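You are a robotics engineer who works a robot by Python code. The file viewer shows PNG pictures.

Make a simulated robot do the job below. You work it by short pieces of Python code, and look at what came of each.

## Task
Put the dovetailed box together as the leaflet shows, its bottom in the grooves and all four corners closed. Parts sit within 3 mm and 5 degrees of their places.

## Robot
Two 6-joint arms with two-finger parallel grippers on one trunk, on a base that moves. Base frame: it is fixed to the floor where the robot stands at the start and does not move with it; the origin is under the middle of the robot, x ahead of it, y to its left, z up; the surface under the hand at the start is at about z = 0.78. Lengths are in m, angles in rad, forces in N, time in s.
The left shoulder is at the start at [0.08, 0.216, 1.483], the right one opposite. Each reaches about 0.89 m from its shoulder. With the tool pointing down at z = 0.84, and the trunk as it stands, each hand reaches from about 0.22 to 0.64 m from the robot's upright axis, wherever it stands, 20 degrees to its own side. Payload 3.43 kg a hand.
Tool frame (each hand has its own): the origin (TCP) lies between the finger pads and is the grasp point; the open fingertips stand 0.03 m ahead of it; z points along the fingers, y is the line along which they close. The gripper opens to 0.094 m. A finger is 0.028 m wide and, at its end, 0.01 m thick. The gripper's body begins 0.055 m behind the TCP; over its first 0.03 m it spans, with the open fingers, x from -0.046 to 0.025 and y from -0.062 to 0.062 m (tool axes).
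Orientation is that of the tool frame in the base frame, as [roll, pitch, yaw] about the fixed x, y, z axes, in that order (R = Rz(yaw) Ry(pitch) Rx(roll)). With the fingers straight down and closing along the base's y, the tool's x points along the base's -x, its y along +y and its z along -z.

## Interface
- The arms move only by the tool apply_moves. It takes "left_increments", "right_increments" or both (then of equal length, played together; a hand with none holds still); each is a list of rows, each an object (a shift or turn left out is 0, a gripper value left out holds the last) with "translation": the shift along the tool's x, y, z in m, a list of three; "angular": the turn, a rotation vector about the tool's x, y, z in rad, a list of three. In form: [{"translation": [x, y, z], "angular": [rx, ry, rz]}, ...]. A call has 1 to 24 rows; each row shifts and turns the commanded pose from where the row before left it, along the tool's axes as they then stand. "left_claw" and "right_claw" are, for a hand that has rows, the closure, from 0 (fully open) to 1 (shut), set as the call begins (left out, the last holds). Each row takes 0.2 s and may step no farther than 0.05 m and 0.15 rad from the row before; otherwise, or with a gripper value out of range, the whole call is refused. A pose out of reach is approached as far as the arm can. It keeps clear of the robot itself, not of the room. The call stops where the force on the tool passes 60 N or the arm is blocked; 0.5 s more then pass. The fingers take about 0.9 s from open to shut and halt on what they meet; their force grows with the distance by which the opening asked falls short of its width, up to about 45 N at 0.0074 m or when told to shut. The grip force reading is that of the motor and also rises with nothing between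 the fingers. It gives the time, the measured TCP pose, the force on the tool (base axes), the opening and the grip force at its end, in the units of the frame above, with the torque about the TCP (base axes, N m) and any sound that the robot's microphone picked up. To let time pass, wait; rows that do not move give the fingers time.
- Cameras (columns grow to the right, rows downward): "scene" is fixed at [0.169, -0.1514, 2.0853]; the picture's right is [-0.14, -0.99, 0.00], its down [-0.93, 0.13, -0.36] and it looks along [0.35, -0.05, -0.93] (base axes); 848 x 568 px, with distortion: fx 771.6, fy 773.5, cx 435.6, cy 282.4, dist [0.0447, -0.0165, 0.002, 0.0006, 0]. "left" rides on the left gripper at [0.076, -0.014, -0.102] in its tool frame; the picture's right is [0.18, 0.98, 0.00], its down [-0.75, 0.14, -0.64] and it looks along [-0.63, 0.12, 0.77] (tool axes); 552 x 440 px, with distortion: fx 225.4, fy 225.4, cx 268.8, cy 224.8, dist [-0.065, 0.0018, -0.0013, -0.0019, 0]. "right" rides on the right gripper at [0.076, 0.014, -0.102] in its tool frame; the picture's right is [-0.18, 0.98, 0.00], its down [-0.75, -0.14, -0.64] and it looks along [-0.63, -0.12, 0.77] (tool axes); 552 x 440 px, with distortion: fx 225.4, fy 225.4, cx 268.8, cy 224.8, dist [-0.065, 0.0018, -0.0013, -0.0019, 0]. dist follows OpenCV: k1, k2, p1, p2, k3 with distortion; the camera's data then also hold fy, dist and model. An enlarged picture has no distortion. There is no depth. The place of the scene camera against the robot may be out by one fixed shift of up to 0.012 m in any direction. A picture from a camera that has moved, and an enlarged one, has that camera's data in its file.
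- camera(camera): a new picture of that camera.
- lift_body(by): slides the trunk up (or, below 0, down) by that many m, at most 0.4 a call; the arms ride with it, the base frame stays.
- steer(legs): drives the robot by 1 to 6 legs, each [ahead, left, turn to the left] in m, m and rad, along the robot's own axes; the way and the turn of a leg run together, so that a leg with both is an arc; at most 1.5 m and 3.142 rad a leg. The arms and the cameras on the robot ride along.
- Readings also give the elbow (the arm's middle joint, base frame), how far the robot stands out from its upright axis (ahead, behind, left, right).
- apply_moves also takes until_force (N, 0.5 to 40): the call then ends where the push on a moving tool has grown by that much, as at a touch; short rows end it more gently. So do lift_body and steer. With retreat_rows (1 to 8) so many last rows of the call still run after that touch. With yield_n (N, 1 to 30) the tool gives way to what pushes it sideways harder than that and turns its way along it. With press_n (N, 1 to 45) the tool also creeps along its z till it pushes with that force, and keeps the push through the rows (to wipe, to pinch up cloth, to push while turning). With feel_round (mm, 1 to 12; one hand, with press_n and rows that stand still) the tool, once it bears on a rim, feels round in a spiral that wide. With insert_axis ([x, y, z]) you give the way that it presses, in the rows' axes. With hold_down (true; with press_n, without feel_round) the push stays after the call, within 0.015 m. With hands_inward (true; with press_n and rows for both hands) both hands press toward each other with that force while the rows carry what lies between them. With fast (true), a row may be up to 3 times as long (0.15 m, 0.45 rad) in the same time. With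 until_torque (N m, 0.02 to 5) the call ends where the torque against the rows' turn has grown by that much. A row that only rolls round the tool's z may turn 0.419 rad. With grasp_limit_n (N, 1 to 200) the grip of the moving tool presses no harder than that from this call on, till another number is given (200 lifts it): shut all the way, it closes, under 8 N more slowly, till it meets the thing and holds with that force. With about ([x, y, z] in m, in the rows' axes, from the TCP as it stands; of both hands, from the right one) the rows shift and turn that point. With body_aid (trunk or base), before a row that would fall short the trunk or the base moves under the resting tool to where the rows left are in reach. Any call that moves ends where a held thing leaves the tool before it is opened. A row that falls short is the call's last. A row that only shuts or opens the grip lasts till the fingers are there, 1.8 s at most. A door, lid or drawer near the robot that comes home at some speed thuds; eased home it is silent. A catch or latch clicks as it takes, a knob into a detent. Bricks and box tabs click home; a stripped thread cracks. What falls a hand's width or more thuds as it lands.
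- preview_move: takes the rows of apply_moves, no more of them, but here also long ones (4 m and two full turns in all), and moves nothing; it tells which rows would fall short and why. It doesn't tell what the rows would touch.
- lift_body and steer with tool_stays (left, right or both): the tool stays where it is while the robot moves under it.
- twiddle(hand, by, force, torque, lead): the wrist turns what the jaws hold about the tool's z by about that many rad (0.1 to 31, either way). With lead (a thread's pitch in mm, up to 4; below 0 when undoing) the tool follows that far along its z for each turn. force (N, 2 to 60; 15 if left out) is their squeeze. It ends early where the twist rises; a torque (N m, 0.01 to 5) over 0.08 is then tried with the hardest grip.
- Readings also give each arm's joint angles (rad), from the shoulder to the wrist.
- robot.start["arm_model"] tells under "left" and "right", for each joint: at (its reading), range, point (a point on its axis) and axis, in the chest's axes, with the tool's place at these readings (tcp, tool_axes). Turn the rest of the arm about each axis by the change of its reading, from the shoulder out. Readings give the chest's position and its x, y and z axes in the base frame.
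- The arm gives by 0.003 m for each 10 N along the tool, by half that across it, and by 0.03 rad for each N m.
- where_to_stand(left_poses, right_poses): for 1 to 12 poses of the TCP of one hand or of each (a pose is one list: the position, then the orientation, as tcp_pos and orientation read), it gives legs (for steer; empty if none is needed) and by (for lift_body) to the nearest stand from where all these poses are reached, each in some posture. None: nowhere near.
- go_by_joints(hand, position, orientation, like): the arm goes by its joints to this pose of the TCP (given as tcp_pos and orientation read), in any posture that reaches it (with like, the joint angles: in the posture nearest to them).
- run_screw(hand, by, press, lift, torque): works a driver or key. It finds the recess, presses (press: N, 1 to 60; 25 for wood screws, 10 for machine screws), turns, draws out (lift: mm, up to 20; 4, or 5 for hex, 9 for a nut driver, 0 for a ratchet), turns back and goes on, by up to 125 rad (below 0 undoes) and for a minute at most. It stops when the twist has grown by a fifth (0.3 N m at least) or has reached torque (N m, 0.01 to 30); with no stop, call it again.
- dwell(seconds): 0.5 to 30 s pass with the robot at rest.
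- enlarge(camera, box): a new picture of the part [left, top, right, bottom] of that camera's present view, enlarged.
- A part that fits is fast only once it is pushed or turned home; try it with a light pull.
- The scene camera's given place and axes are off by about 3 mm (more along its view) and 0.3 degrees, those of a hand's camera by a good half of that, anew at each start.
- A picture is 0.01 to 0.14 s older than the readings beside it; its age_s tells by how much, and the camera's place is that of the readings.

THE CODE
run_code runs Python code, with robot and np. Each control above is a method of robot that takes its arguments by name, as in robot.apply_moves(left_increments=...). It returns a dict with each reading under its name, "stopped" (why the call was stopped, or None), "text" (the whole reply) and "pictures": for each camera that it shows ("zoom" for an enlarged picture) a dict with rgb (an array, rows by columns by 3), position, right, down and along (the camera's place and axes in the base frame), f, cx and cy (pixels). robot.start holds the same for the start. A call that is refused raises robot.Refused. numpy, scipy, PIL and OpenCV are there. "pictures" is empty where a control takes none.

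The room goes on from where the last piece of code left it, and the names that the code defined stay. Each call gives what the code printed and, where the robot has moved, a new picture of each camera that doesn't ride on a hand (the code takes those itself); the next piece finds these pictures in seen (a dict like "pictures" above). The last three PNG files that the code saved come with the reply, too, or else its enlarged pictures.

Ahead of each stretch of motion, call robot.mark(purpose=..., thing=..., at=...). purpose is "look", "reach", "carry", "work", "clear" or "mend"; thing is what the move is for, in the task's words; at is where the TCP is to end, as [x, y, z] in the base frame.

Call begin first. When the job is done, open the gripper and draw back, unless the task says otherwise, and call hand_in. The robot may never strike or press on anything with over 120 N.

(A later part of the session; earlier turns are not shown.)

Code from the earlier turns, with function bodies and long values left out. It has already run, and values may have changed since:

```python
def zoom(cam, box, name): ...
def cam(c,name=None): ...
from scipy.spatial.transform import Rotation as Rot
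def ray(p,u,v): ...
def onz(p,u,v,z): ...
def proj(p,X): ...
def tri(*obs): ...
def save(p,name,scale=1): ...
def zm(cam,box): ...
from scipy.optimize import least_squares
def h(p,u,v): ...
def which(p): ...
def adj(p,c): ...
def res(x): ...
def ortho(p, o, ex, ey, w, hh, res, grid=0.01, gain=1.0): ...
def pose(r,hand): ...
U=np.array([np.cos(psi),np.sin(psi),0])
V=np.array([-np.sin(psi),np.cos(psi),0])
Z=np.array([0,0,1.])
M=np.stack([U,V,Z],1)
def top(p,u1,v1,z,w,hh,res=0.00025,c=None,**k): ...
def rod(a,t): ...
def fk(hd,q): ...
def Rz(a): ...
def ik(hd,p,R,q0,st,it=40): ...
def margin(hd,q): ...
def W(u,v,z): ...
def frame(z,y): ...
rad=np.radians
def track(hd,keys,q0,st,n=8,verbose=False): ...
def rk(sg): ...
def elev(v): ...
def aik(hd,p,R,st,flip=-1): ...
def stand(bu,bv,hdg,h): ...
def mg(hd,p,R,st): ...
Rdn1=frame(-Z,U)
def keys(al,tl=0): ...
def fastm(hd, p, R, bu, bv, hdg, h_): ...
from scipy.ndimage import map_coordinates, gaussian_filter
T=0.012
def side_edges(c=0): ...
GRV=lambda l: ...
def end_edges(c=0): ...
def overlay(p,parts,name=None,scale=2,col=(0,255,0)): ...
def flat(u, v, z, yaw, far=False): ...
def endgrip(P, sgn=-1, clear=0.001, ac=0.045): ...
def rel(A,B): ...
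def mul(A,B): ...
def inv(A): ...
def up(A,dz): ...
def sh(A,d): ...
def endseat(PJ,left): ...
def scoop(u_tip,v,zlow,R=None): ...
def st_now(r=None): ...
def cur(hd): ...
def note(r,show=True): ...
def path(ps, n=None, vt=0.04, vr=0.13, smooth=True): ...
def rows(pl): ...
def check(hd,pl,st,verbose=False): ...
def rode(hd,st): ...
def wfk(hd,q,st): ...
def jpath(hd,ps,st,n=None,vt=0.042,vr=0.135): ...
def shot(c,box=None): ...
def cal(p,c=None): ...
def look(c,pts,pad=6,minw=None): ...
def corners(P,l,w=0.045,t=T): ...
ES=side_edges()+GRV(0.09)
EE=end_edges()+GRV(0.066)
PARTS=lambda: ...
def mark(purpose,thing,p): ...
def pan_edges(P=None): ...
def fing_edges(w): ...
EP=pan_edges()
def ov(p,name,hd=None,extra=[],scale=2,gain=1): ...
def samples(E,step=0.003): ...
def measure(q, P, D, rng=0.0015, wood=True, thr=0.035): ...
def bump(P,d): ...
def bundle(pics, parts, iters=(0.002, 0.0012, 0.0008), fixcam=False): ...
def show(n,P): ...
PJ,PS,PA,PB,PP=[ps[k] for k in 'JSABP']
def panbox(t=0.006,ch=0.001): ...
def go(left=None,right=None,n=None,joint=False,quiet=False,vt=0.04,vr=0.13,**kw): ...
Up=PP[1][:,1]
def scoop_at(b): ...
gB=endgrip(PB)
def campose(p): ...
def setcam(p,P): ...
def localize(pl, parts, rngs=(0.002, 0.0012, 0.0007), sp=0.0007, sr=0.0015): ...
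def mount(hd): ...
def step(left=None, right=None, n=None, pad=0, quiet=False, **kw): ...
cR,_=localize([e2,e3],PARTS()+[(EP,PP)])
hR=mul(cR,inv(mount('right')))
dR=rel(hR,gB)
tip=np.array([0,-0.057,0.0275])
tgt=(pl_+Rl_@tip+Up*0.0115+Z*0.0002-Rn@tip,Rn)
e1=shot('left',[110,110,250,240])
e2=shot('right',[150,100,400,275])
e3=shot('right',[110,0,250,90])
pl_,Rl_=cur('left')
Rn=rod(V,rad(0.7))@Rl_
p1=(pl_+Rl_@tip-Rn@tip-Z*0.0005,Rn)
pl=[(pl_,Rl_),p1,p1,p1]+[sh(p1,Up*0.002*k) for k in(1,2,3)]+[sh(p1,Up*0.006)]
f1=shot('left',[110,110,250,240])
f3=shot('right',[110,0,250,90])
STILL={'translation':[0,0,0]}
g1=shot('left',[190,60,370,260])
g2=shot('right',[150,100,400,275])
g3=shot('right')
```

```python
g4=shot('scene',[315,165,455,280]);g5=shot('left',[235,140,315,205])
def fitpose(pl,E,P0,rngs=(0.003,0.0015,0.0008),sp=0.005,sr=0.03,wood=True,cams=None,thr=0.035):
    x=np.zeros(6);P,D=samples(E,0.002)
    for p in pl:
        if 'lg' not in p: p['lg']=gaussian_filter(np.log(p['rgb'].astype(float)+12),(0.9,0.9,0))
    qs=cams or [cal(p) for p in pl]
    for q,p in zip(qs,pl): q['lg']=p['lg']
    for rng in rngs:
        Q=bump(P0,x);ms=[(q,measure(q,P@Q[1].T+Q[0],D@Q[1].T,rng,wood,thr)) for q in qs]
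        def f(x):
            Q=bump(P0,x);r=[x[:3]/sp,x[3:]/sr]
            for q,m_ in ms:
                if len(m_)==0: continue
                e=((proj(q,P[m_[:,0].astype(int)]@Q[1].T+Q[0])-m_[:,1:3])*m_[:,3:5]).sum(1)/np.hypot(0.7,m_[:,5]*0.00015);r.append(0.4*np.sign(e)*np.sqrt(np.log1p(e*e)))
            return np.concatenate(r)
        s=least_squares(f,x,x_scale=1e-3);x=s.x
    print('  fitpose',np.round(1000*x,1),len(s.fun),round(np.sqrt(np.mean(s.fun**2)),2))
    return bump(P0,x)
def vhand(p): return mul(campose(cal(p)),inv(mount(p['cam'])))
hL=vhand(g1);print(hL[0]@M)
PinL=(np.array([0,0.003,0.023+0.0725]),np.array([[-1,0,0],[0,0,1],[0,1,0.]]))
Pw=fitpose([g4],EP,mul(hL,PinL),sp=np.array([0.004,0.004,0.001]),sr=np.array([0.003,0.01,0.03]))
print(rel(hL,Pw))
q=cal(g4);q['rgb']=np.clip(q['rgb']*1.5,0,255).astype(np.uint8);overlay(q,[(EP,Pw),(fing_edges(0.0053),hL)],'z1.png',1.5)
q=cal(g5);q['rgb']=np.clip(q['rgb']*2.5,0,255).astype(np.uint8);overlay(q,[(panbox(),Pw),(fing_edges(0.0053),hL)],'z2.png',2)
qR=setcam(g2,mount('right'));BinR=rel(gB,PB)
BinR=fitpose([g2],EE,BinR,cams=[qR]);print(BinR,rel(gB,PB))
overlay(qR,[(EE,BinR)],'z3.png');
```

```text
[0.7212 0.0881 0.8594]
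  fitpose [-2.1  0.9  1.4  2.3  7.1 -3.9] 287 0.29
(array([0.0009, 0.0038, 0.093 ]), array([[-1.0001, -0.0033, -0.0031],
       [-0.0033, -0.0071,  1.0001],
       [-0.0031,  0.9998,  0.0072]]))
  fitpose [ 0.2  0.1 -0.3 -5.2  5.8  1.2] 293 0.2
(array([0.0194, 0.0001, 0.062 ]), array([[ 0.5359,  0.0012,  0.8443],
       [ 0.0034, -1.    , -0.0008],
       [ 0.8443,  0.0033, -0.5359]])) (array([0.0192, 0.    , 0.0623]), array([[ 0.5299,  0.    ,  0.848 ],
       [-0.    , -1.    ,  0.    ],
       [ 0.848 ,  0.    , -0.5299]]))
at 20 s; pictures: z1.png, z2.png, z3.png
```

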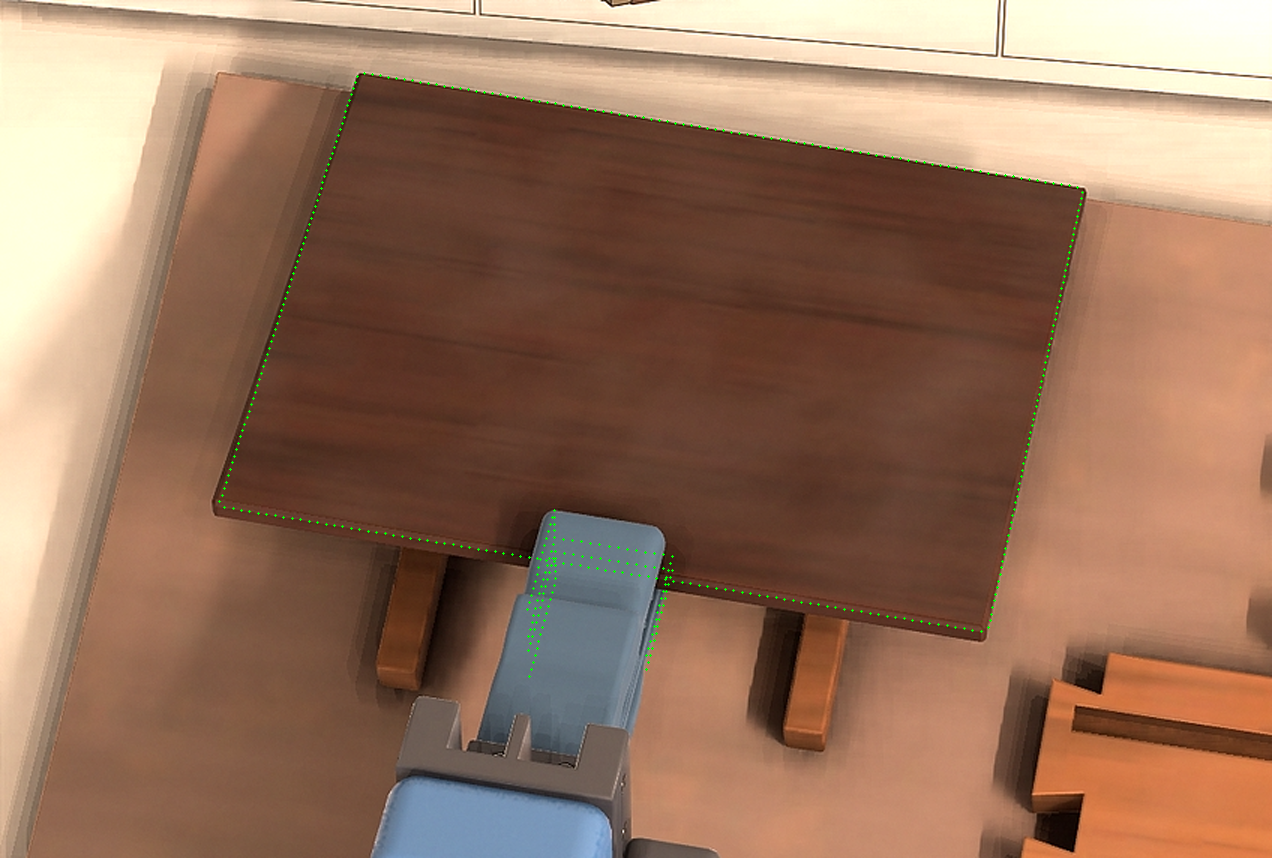

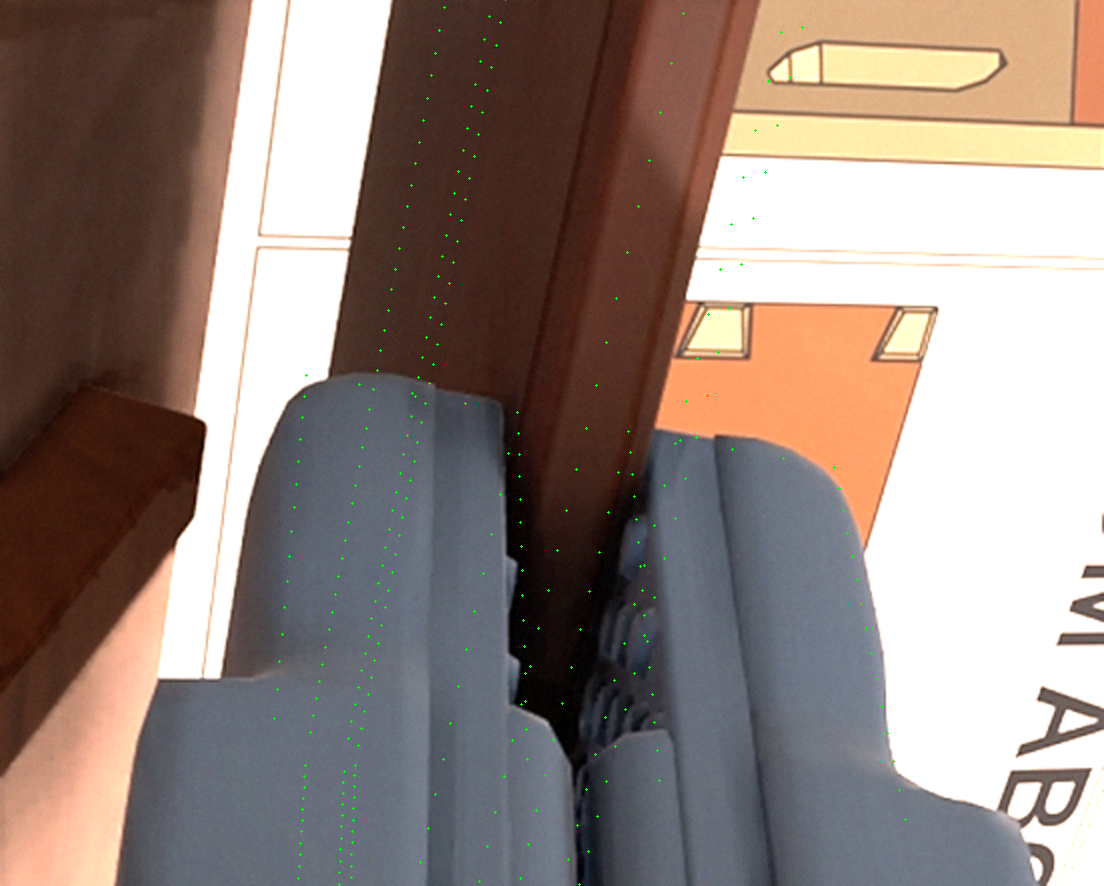

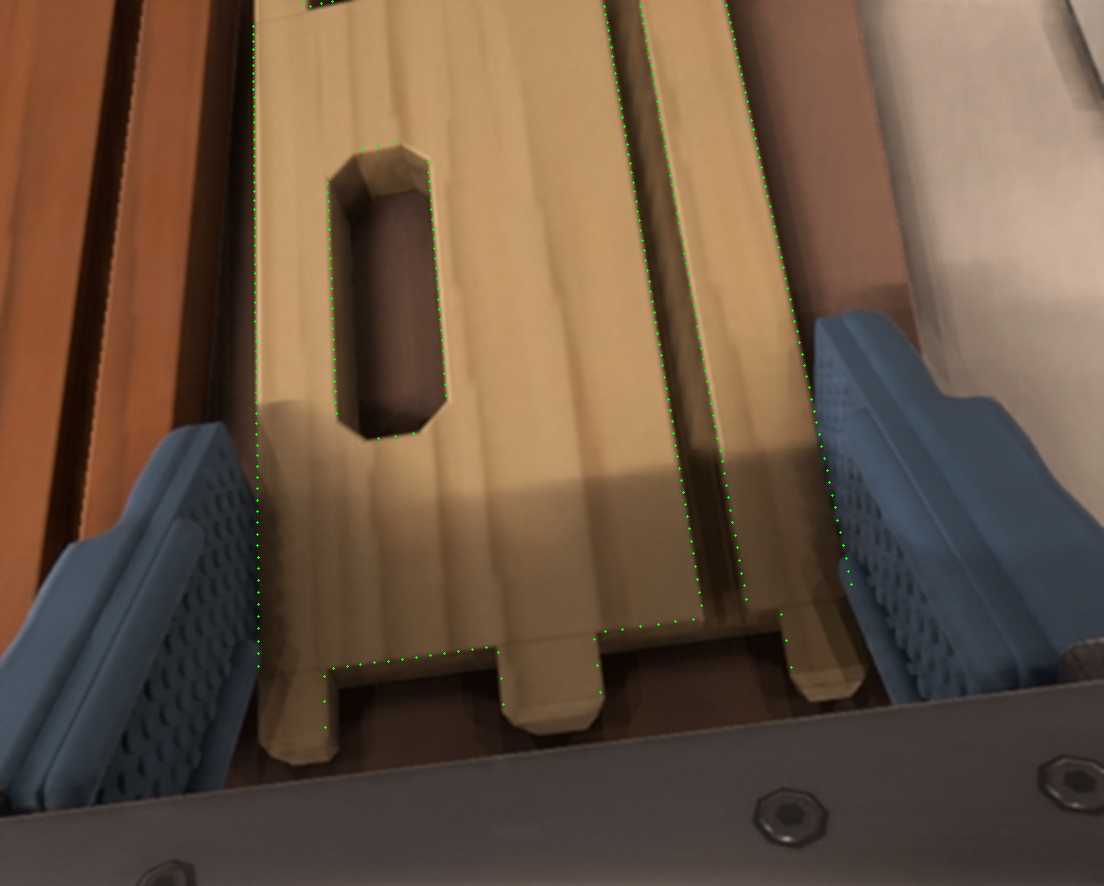

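```python
from scipy.spatial import cKDTree
def boxpts(lo,hi,s=0.008):
    g=[np.linspace(a,b,max(2,int((b-a)/s)+2)) for a,b in zip(lo,hi)];X=np.stack(np.meshgrid(*g,indexing='ij'),-1).reshape(-1,3)
    return X[((X==lo)|(X==hi)).any(1)]
def cyl(a,b,r,s=0.012):
    a=np.array(a,float);b=np.array(b,float);d=(b-a)/np.linalg.norm(b-a);e=np.cross(d,[0.3,0.5,0.81]);e/=np.linalg.norm(e);f=np.cross(d,e)
    t=np.linspace(0,2*np.pi,20,endpoint=False);ring=r*(np.cos(t)[:,None]*e+np.sin(t)[:,None]*f)
    return (np.linspace(a,b,int(np.linalg.norm(b-a)/s)+2)[:,None]+ring).reshape(-1,3)
def handpts(hd,w,fingers=True):
    s=-1 if hd=='left' else 1
    X=[boxpts([-0.046,-0.062,-0.10],[0.025,0.062,-0.055]),cyl([0,0,-0.1],[0,0,-0.25],0.05),boxpts([0.06,s*0.014-0.022,-0.135],[0.105,s*0.014+0.022,-0.088]),boxpts([0.02,-0.015,-0.15],[0.07,0.015,-0.115])]
    if fingers: X+=[boxpts([-0.014,w/2,-0.055],[0.014,w/2+0.012,0.03],0.005),boxpts([-0.014,-w/2-0.012,-0.055],[0.014,-w/2,0.03],0.005)]
    return np.vstack(X)
tf=lambda P,X:X@P[1].T+P[0]
XE=boxpts([-0.08,-0.045,-T],[0.08,0.045,0],0.006);XS=boxpts([-0.1,-0.045,-T],[0.1,0.045,0],0.006);XP=boxpts([-0.0925,-0.0725,-0.006],[0.0925,0.0725,0],0.006)
def armpts(hd,P,st,w,held=None):
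    q=aik(hd,*P,st);_,_,Pj,_=fk(hd,q);Pj=Pj@Rz(st[2]).T+[st[0],st[1],st[3]]
    X=[tf(P,handpts(hd,w)),cyl(Pj[2],Pj[4],0.055)]
    if held is not None: X.append(tf(mul(P,held[1]),held[0]))
    return np.vstack(X)
def dist(A,B): return cKDTree(A).query(B)[0].min()
PinL=rel(hL,Pw)
st=st_now();st[3]+=0.27
Rpark=rod(V,-rad(22))@Rdn1;park=(W(0.50,0.36,1.06),Rpark);print(Rpark[:,2]@M)
tL=mul(endseat(PJ,True),inv(BinR))
plL=jpath('left',[up(cur('left'),0.27),park],st,24);plR=jpath('right',[up(cur('right'),0.27),up(tL,0.028)],st,24)
check('left',plL,st);check('right',plR,st)
print(max(np.linalg.norm(x['angular']) for x in rows(plR)),max(np.linalg.norm(x['translation']) for x in rows(plR)))
for a,b in list(zip(plL,plR))[::2]:
    A_=armpts('left',a,st,0.005,(XP,PinL));B_=armpts('right',b,st,0.09,(XE,BinR));print('%.3f'%dist(A_,B_),'low',np.round([A_[:,2].min(),B_[:,2].min()],3),'umax',np.round([(A_@U).max(),(B_@U).max()],3),a[0]@M,b[0]@M)
mark('carry','far end board and bottom panel',up(cur('right'),0.27)[0])
r=note(robot.lift_body(by=0.27))
```

```text
[ 0.3746  0.     -0.9272]
left n 24 min margins [1.26 1.57 1.06 2.66 0.25 0.95] maxstep 0.05 end [-0.08  0.59  1.5   0.2  -1.76 -2.05]
right n 24 min margins [1.06 1.34 0.87 1.84 0.15 1.48] maxstep 0.11 end [-0.06  0.39  1.48  0.42 -1.49 -0.83]
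0.13534737873269492 0.02409670273650299
0.062 low [1.071 1.067] umax [0.884 0.891] [0.7218 0.0899 1.1308] [ 0.8229 -0.2091  1.0957]
0.051 low [1.067 1.041] umax [0.876 0.896] [0.7169 0.1125 1.1233] [ 0.8184 -0.1756  1.0823]
0.043 low [1.044 1.005] umax [0.864 0.894] [0.708  0.142  1.1137] [ 0.8094 -0.1329  1.0655]
0.044 low [1.021 0.97 ] umax [0.848 0.883] [0.6965 0.1708 1.1044] [ 0.7973 -0.0925  1.0499]
0.055 low [0.999 0.938] umax [0.828 0.864] [0.6823 0.1986 1.0956] [ 0.7824 -0.0545  1.0356]
0.065 low [0.979 0.908] umax [0.804 0.841] [0.6657 0.2252 1.0875] [ 0.7651 -0.019   1.0225]
0.071 low [0.961 0.883] umax [0.777 0.82 ] [0.6467 0.2504 1.0803] [0.7456 0.0141 1.0108]
0.075 low [0.945 0.861] umax [0.746 0.797] [0.6254 0.2739 1.0739] [0.7244 0.0447 1.0003]
0.077 low [0.931 0.844] umax [0.712 0.781] [0.6021 0.2957 1.0686] [0.7015 0.0728 0.9911]
0.077 low [0.921 0.833] umax [0.675 0.76 ] [0.5769 0.3156 1.0645] [0.6772 0.0985 0.9832]
0.078 low [0.912 0.826] umax [0.636 0.732] [0.55   0.3336 1.0617] [0.6518 0.1217 0.9766]
0.081 low [0.907 0.824] umax [0.596 0.697] [0.5219 0.3494 1.0602] [0.6255 0.1426 0.9713]
0.083 low [0.905 0.825] umax [0.565 0.667] [0.5  0.36 1.06] [0.6052 0.1567 0.9682]
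t 23.9 stopped None chest z 1.4036
  left uvz [0.7221 0.0889 1.13  ] F [-0.1 -0.7 -1.1] M [ 0.02  0.11 -0.02] w 0.0053 g 45.3 q [-0.62  0.59  0.    1.28  0.05 -0.56 -1.62]
  right uvz [ 0.8231 -0.2096  1.0971] F [ 0.1  0.3 -0.3] M [-0.09  0.    0.  ] w 0.0893 g 44.6 q [ 0.83  0.84  0.    0.9   1.03 -1.87  1.58]
at 24 s; pictures: scene
```

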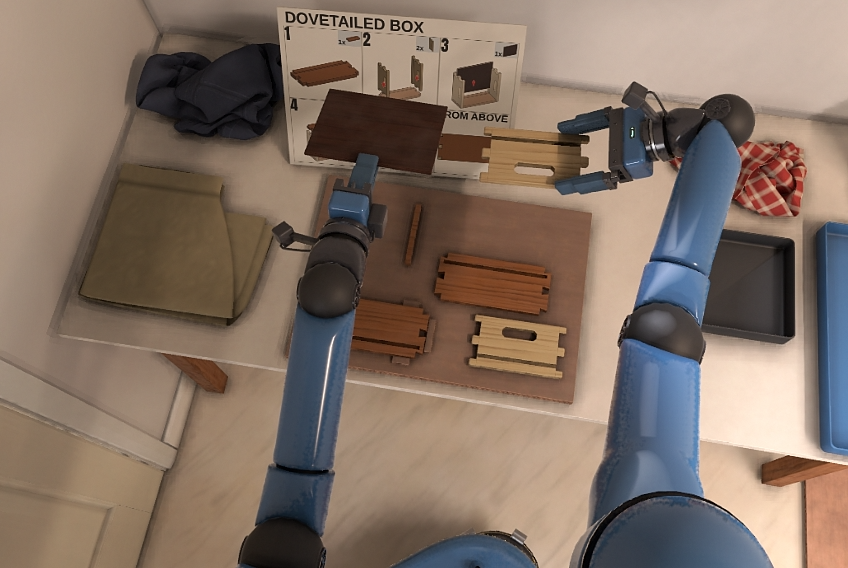

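```python
mark('carry','first end board',up(tL,0.028)[0])
r=go(left=park,right=up(tL,0.028),n=24,joint=True)
h0=shot('right');h1=shot('right',[170,0,370,150]);h2=shot('right',[150,100,400,275]);h3=shot('left')
save(h0,'z1.png',2);save(h3,'z2.png',2)
overlay(cal(h1),[(ES,PJ),(EE,mul(vhand(h1),BinR))],'z3.png');
```

```text
t 29.1 stopped None chest z 1.4027
  left uvz [0.4991 0.3622 1.0601] F [ 0.5  0.9 -0.2] M [-0.02  0.04 -0.01] w 0.0053 g 45.1 q [-0.08  0.59  0.    1.51  0.21 -1.76 -2.06]
  right uvz [0.6068 0.1587 0.9671] F [ 0.9 -0.8 -0.8] M [-0.04 -0.04 -0.01] w 0.0893 g 45.0 q [-0.06  0.39  0.    1.48  0.42 -1.48 -0.82]
   left joints allow a turn about the tool's z of [0.873, -5.061]
   right joints allow a turn about the tool's z of [3.84, -2.094]
  err left [-0.9  2.2  0.1] [ 1.  -7.6 -0. ]
  err right [ 1.6  2.  -1.1] [-1.6 -2.2  1.5]
at 29 s; pictures: scene, z1.png, z2.png, z3.png
```

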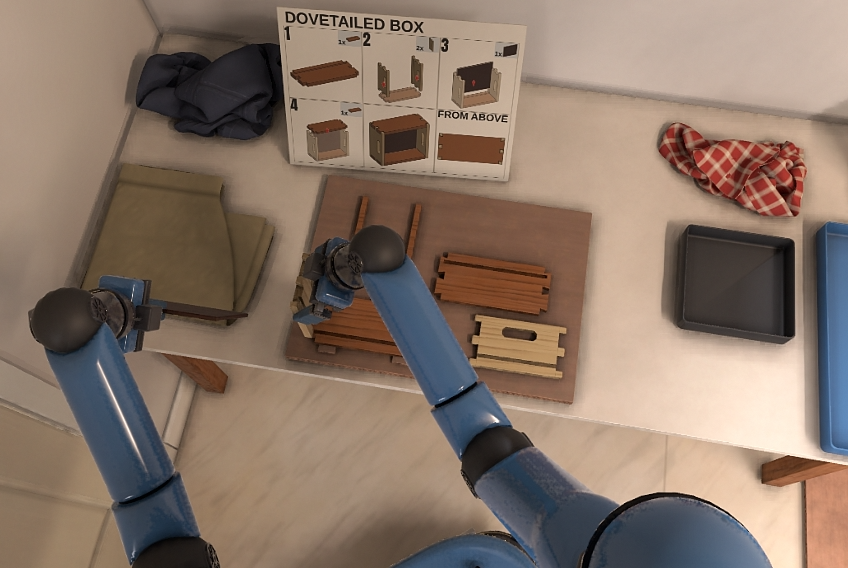

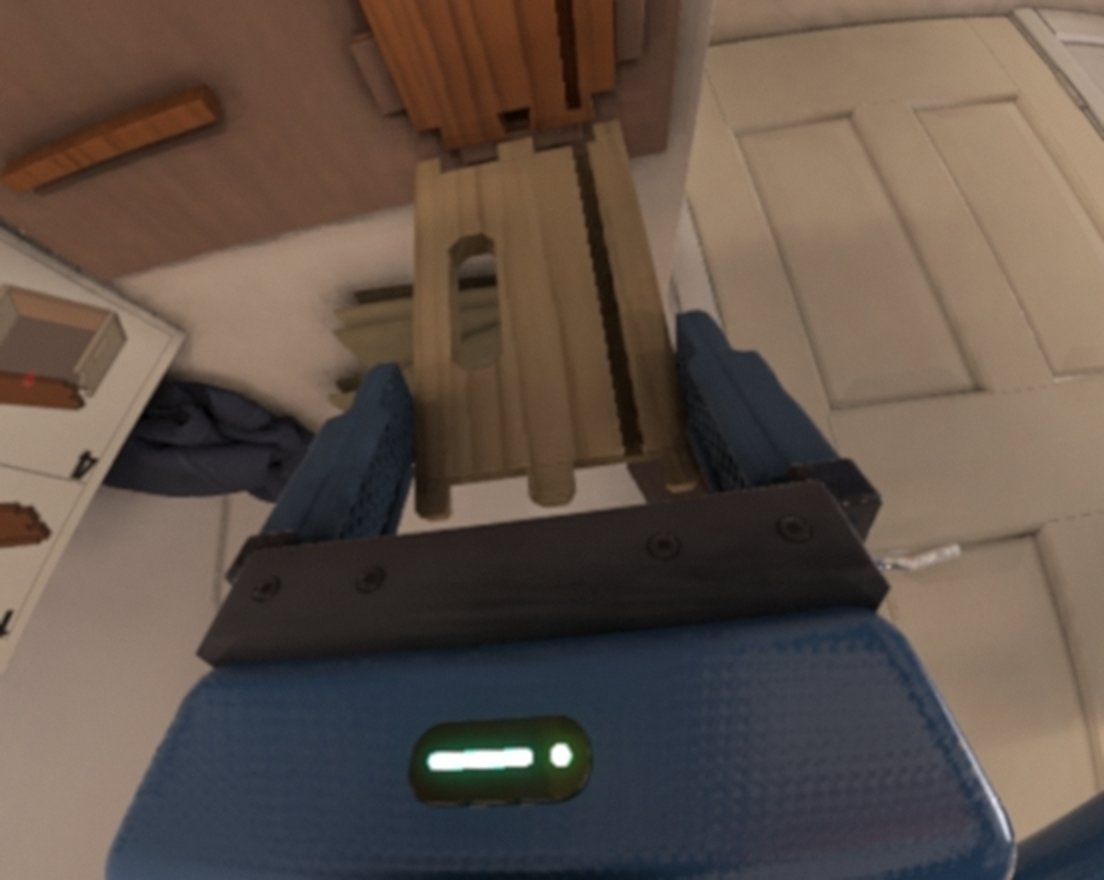

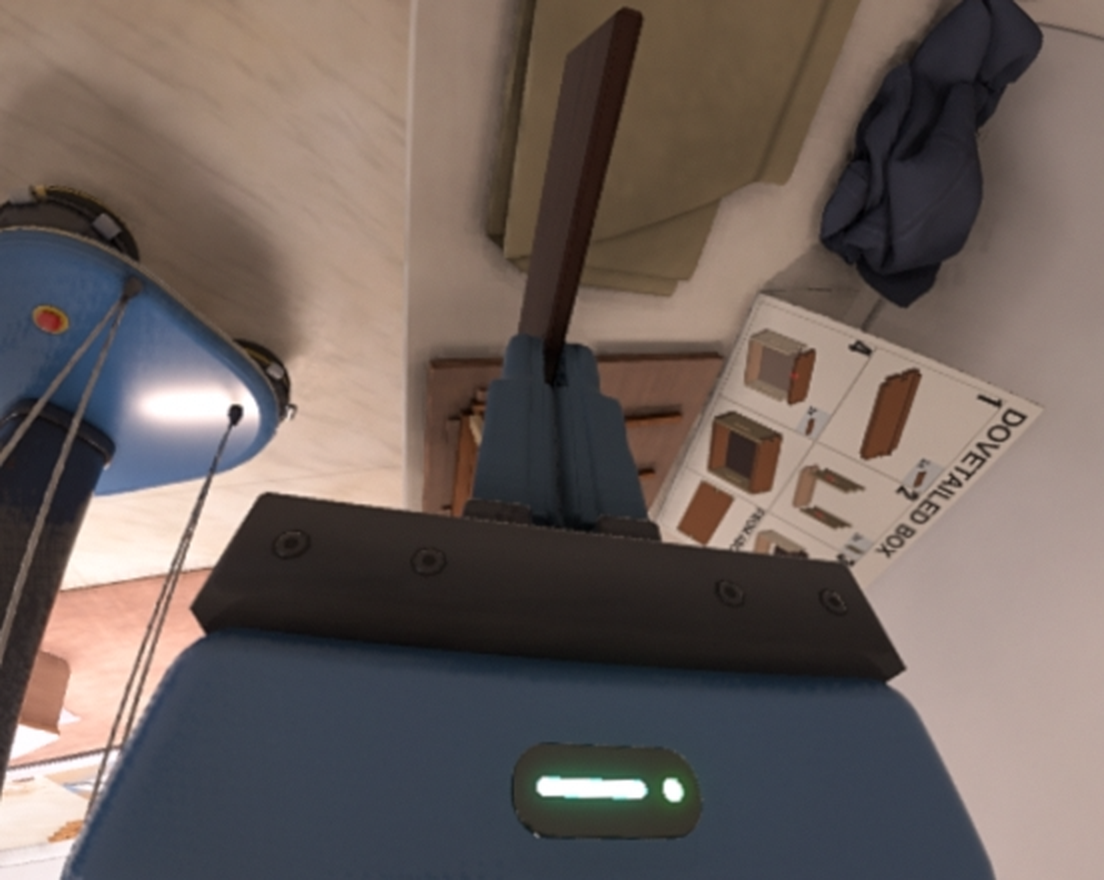

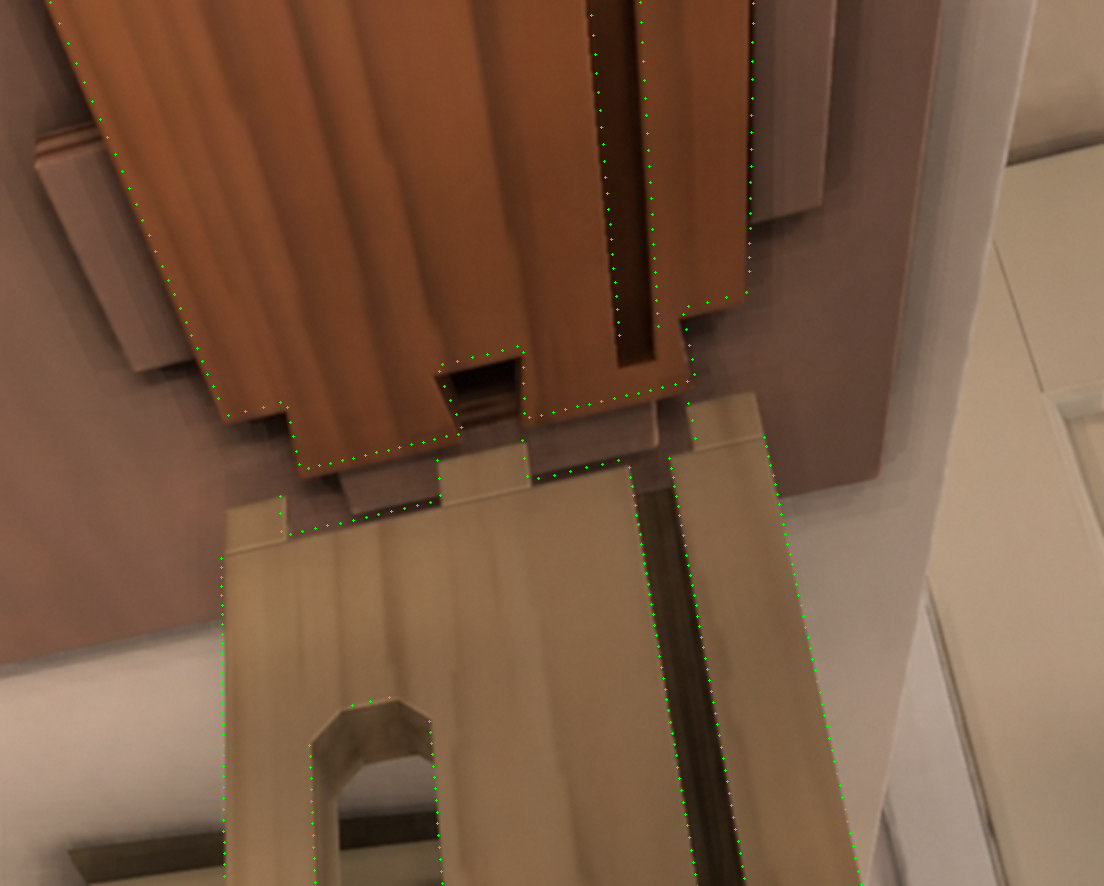

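```python
def endcheck(left,Bin,name='z1.png'):
    p1=shot('right',[170,0,370,150]);p2=shot('right',[150,100,400,275])
    Bin=fitpose([p1,p2],EE,Bin,cams=[setcam(p,mount('right')) for p in(p1,p2)],rngs=(0.002,0.001,0.0007))
    cR,x=localize([p1],[(ES,PJ)],sp=0.001,sr=0.0015);hR=mul(cR,inv(mount('right')))
    Bw=mul(hR,Bin);seat=endseat(PJ,left)
    dn=np.sign(Bw[1][2,0])*-1
    print(' pins off (u,v,z) mm',np.round(1000*((Bw[0]+Bw[1][:,0]*dn*0.08)-(seat[0]-Z*0.08))@M,1),' rot mrad',np.round(1000*Rot.from_matrix(Bw[1]@seat[1].T).as_rotvec()@M,1))
    overlay(adj(cal(p1),x),[(ES,PJ),(EE,Bw)],name)
    return hR,Bin,Bw
hR,BinR,Bw=endcheck(True,BinR)
def end_sides(): return [((-0.078,s*0.045,c),(0.078,s*0.045,c)) for s in(1,-1) for c in(0,-T)]+[((a,s*0.045,0),(a,s*0.045,-T)) for s in(1,-1) for a in(-0.068,0.068)]
s1=shot('scene',[270,250,400,360]);overlay(cal(s1),[(ES,PJ),(end_sides(),Bw)],'z2.png',1.5)
s2=shot('left',[205,170,275,240]);q=cal(s2);q['rgb']=np.clip(q['rgb']*1.6,0,255).astype(np.uint8);overlay(q,[(ES,PJ),(end_sides(),Bw)],'z3.png',2);
```

```text
fitpose [-0.4 -0.1  0.3  2.6 -7.6  2.3] 500 0.18
  localize [-1.  -1.2 -0.  -0.7  0.4  0.2] 148 0.2
 pins off (u,v,z) mm [ 1.1  1.9 27.3]  rot mrad [ 7.4 -2.1 -1.7]
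at 29 s; pictures: z1.png, z2.png, z3.png
```

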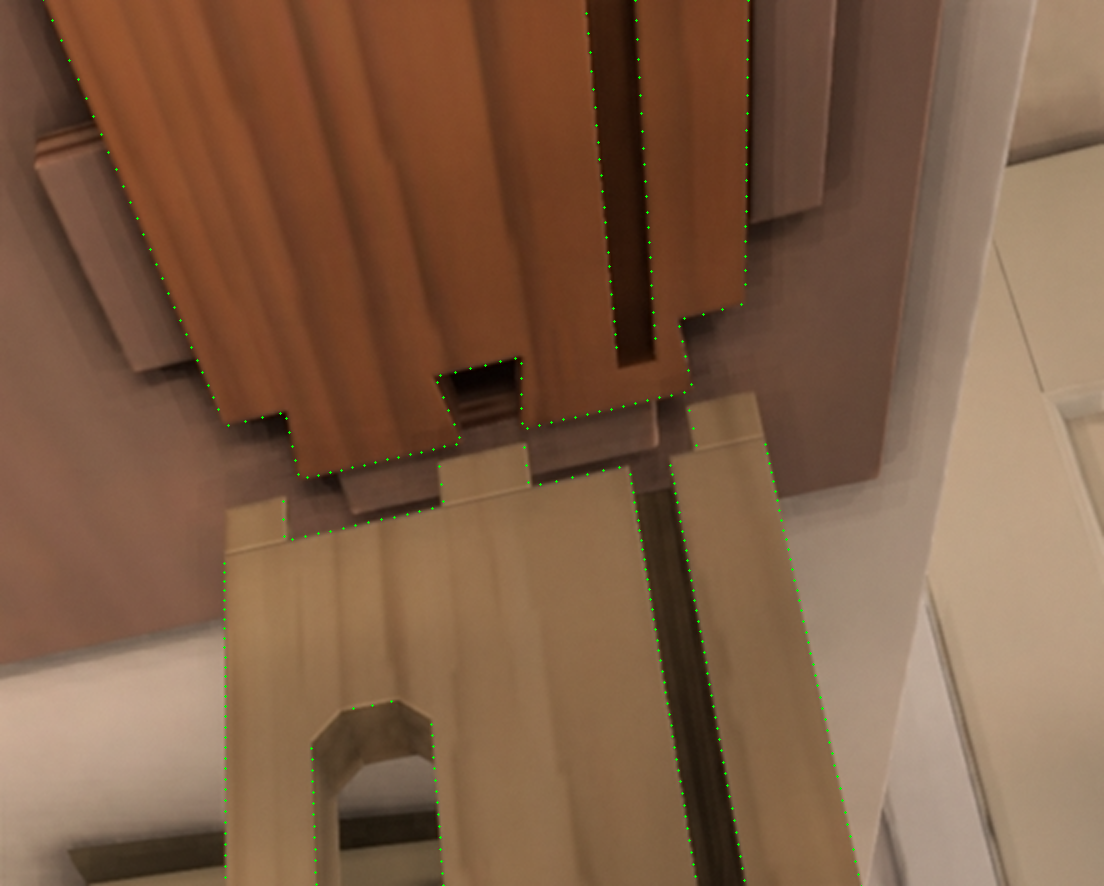

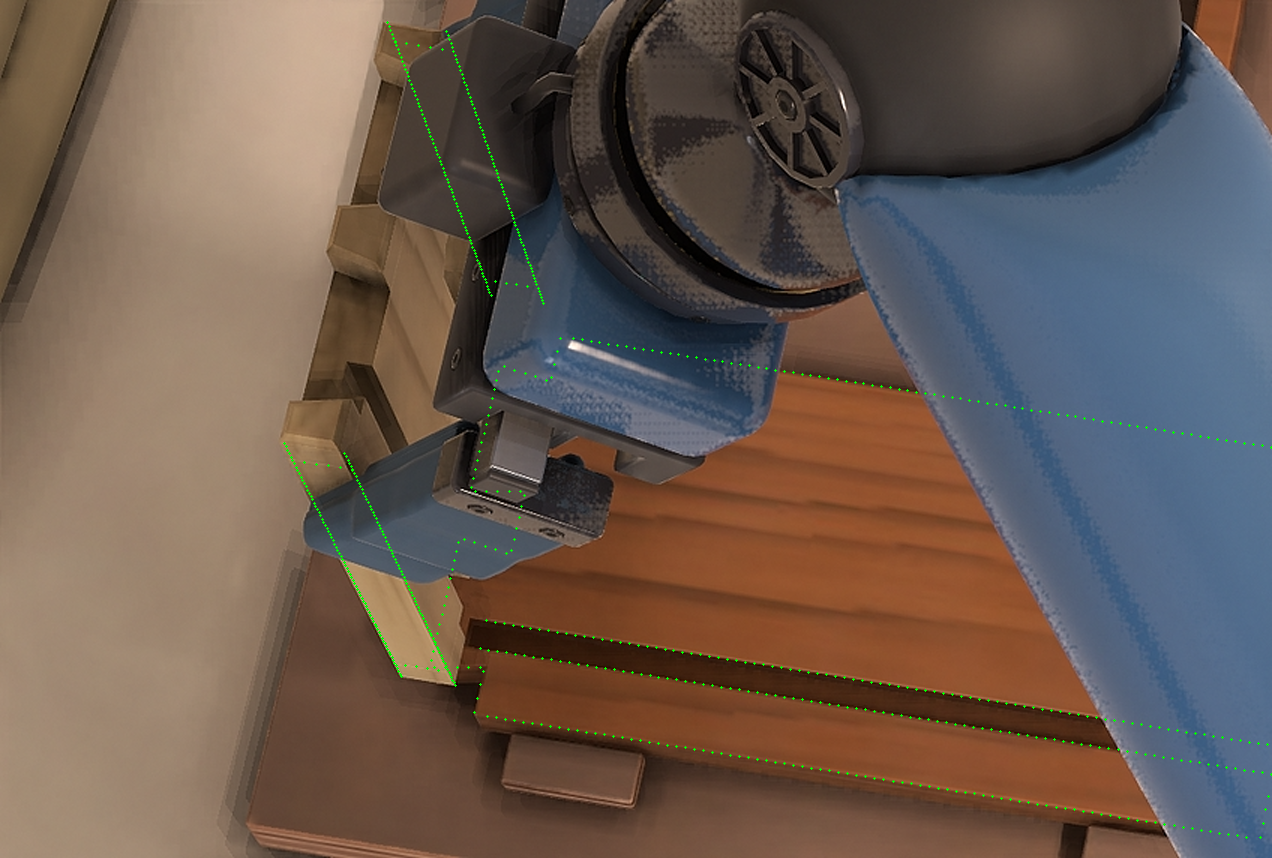

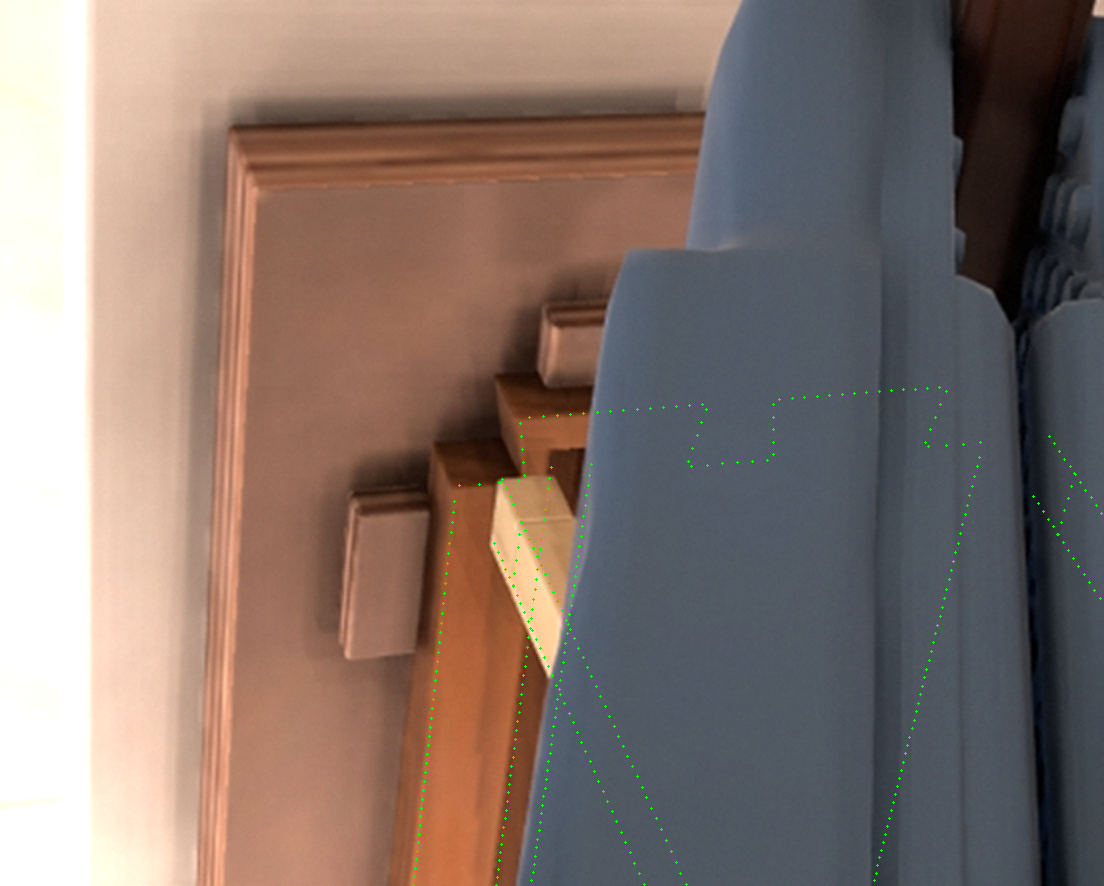

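```python
tL=mul(endseat(PJ,True),inv(BinR))
r=step(right=rel(hR,up(tL,0.0145)),n=3)
hR,BinR,Bw=endcheck(True,BinR)
s1=shot('scene',[270,280,400,370]);overlay(cal(s1),[(ES,PJ),(end_sides(),Bw)],'z2.png',1.5);
```

```text
t 30.3 stopped None chest z 1.4027
  left uvz [0.4994 0.3622 1.0601] F [-1.7  0.4 -1.2] M [-0.02 -0.01  0.  ] w 0.0053 g 44.9 q [-0.08  0.59  0.    1.51  0.21 -1.76 -2.06]
  right uvz [0.6052 0.1573 0.9537] F [ 0.7 -0.5 -1.1] M [-0.02 -0.03  0.02] w 0.0893 g 45.2 q [-0.06  0.38  0.    1.45  0.42 -1.45 -0.84]
   right joints allow a turn about the tool's z of [3.84, -2.094]
  fitpose [-0.  -0.   0.  -0.5  1.  -0.3] 499 0.18
  localize [ 1.1 -1.3  0.1 -0.7 -0.6 -0.2] 154 0.26
 pins off (u,v,z) mm [ 0.7  0.7 14.8]  rot mrad [ 6.2 -1.  -4. ]
at 30 s; pictures: scene, z1.png, z2.png
```

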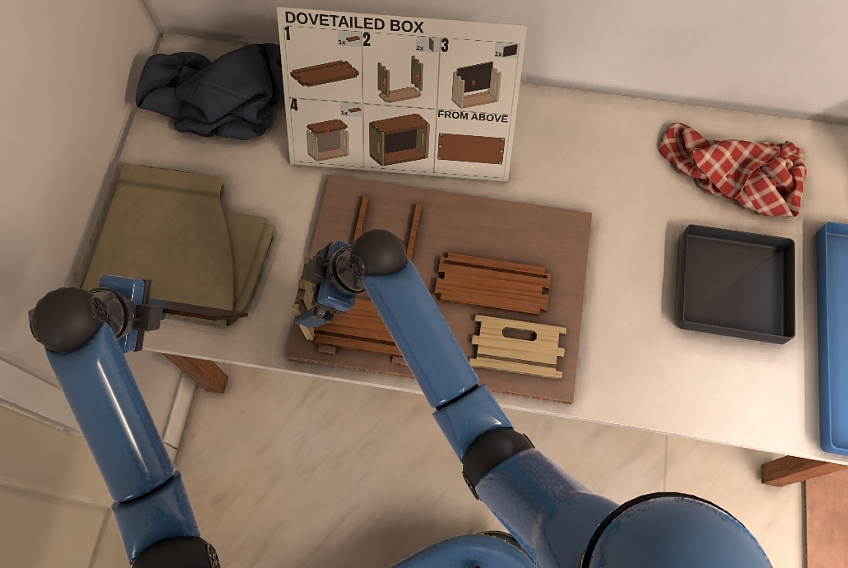

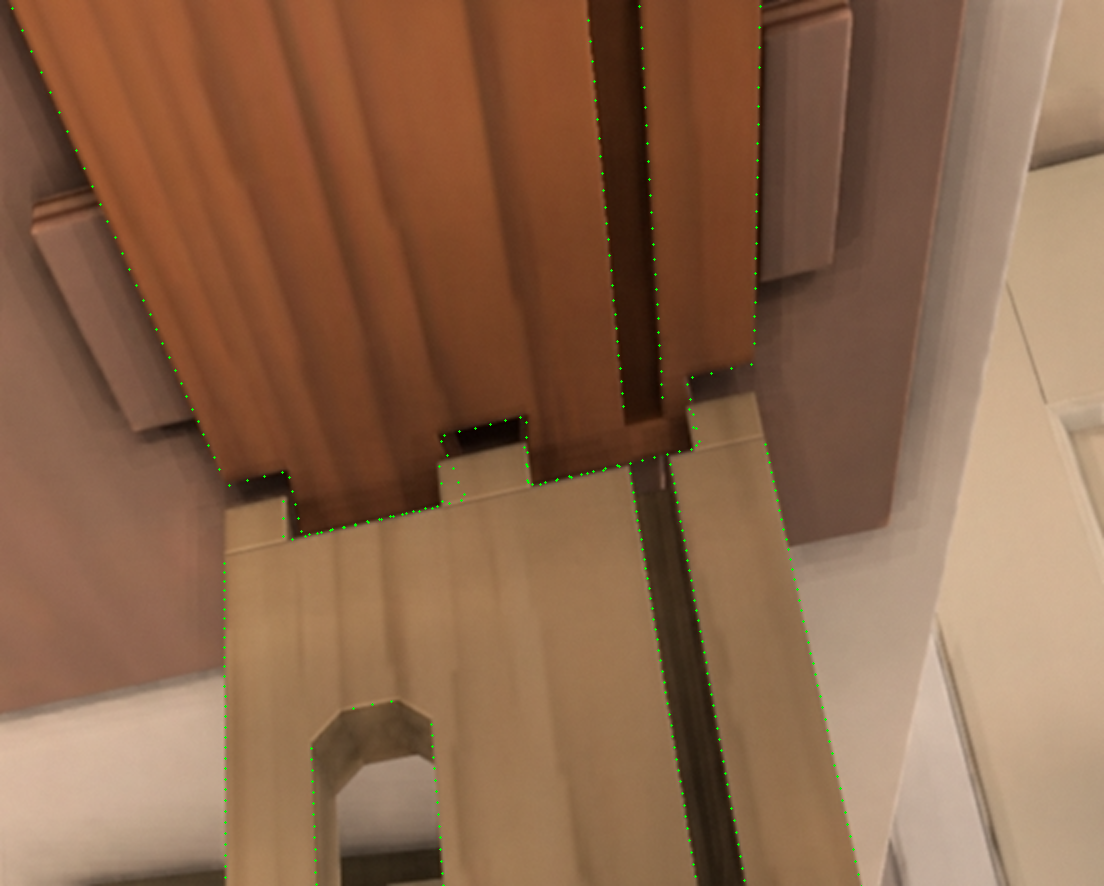

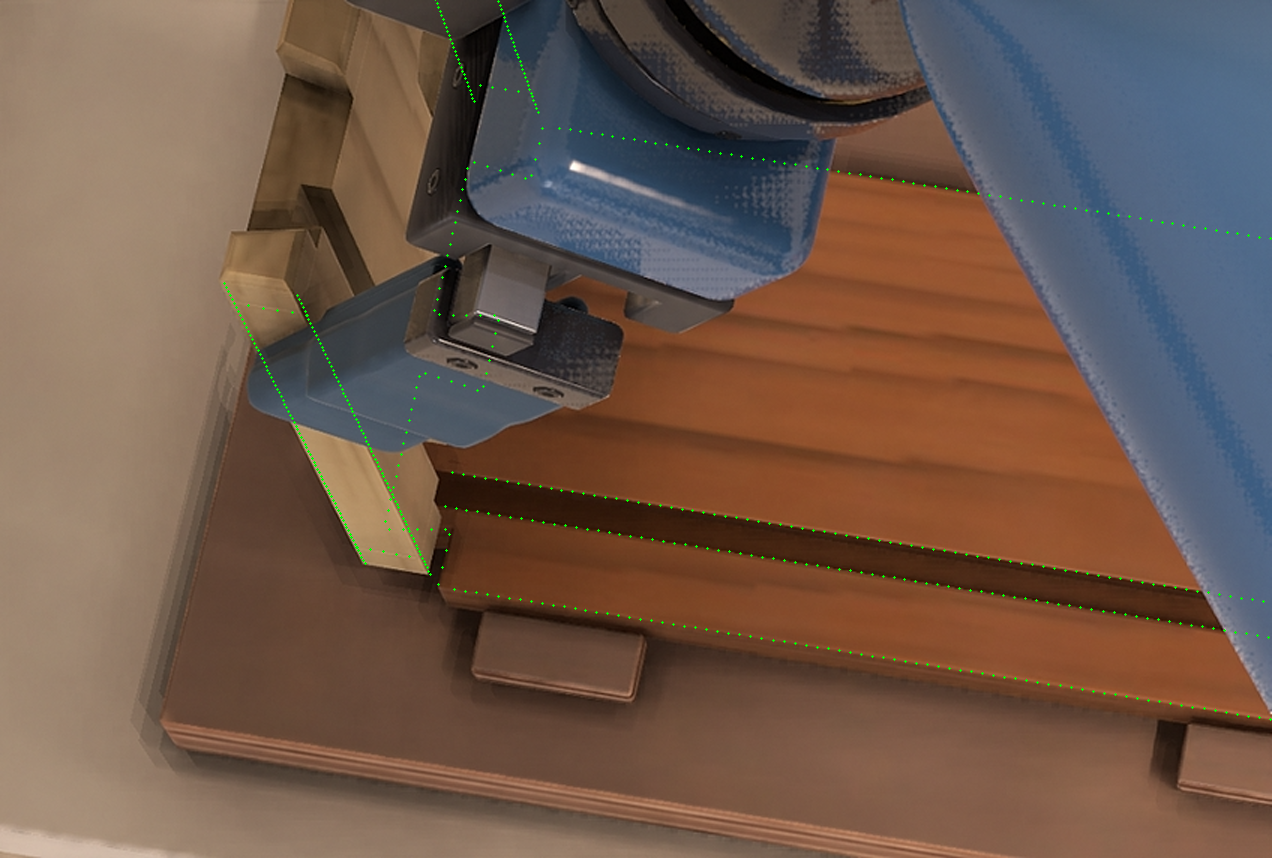

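```python
tL=mul(endseat(PJ,True),inv(BinR))
mark('work','first end board',tL[0])
pl=[hR]+[up(tL,z) for z in(0.013,0.010,0.007,0.004,0.001,-0.002)]
r=note(robot.apply_moves(right_increments=rows(pl),until_force=20))
hR,BinR2,Bw=endcheck(True,BinR)
s1=shot('scene',[270,280,400,370]);overlay(cal(s1),[(ES,PJ),(end_sides(),Bw)],'z2.png',1.5);
```

```text
t 32.0 stopped None chest z 1.4028
  left uvz [0.4994 0.362  1.0603] F [ 0.1  0.8 -1.3] M [0.01 0.   0.  ] w 0.0053 g 45.0 q [-0.08  0.59  0.    1.51  0.2  -1.76 -2.06]
  right uvz [0.6048 0.1572 0.94  ] F [-0.5 -0.4  1.1] M [0.02 0.05 0.  ] w 0.0893 g 44.5 q [-0.06  0.38  0.    1.41  0.42 -1.42 -0.86]
   right joints allow a turn about the tool's z of [3.84, -2.094]
  fitpose [ 0.   0.  -0.1  0.5 -2.1  0.7] 487 0.17
  localize [-0.6  0.7  0.7  0.5  0.   0.1] 129 0.21
 pins off (u,v,z) mm [-0.1  0.3  0.3]  rot mrad [-0.8 -1.4  6.2]
at 32 s; pictures: scene, z1.png, z2.png
```

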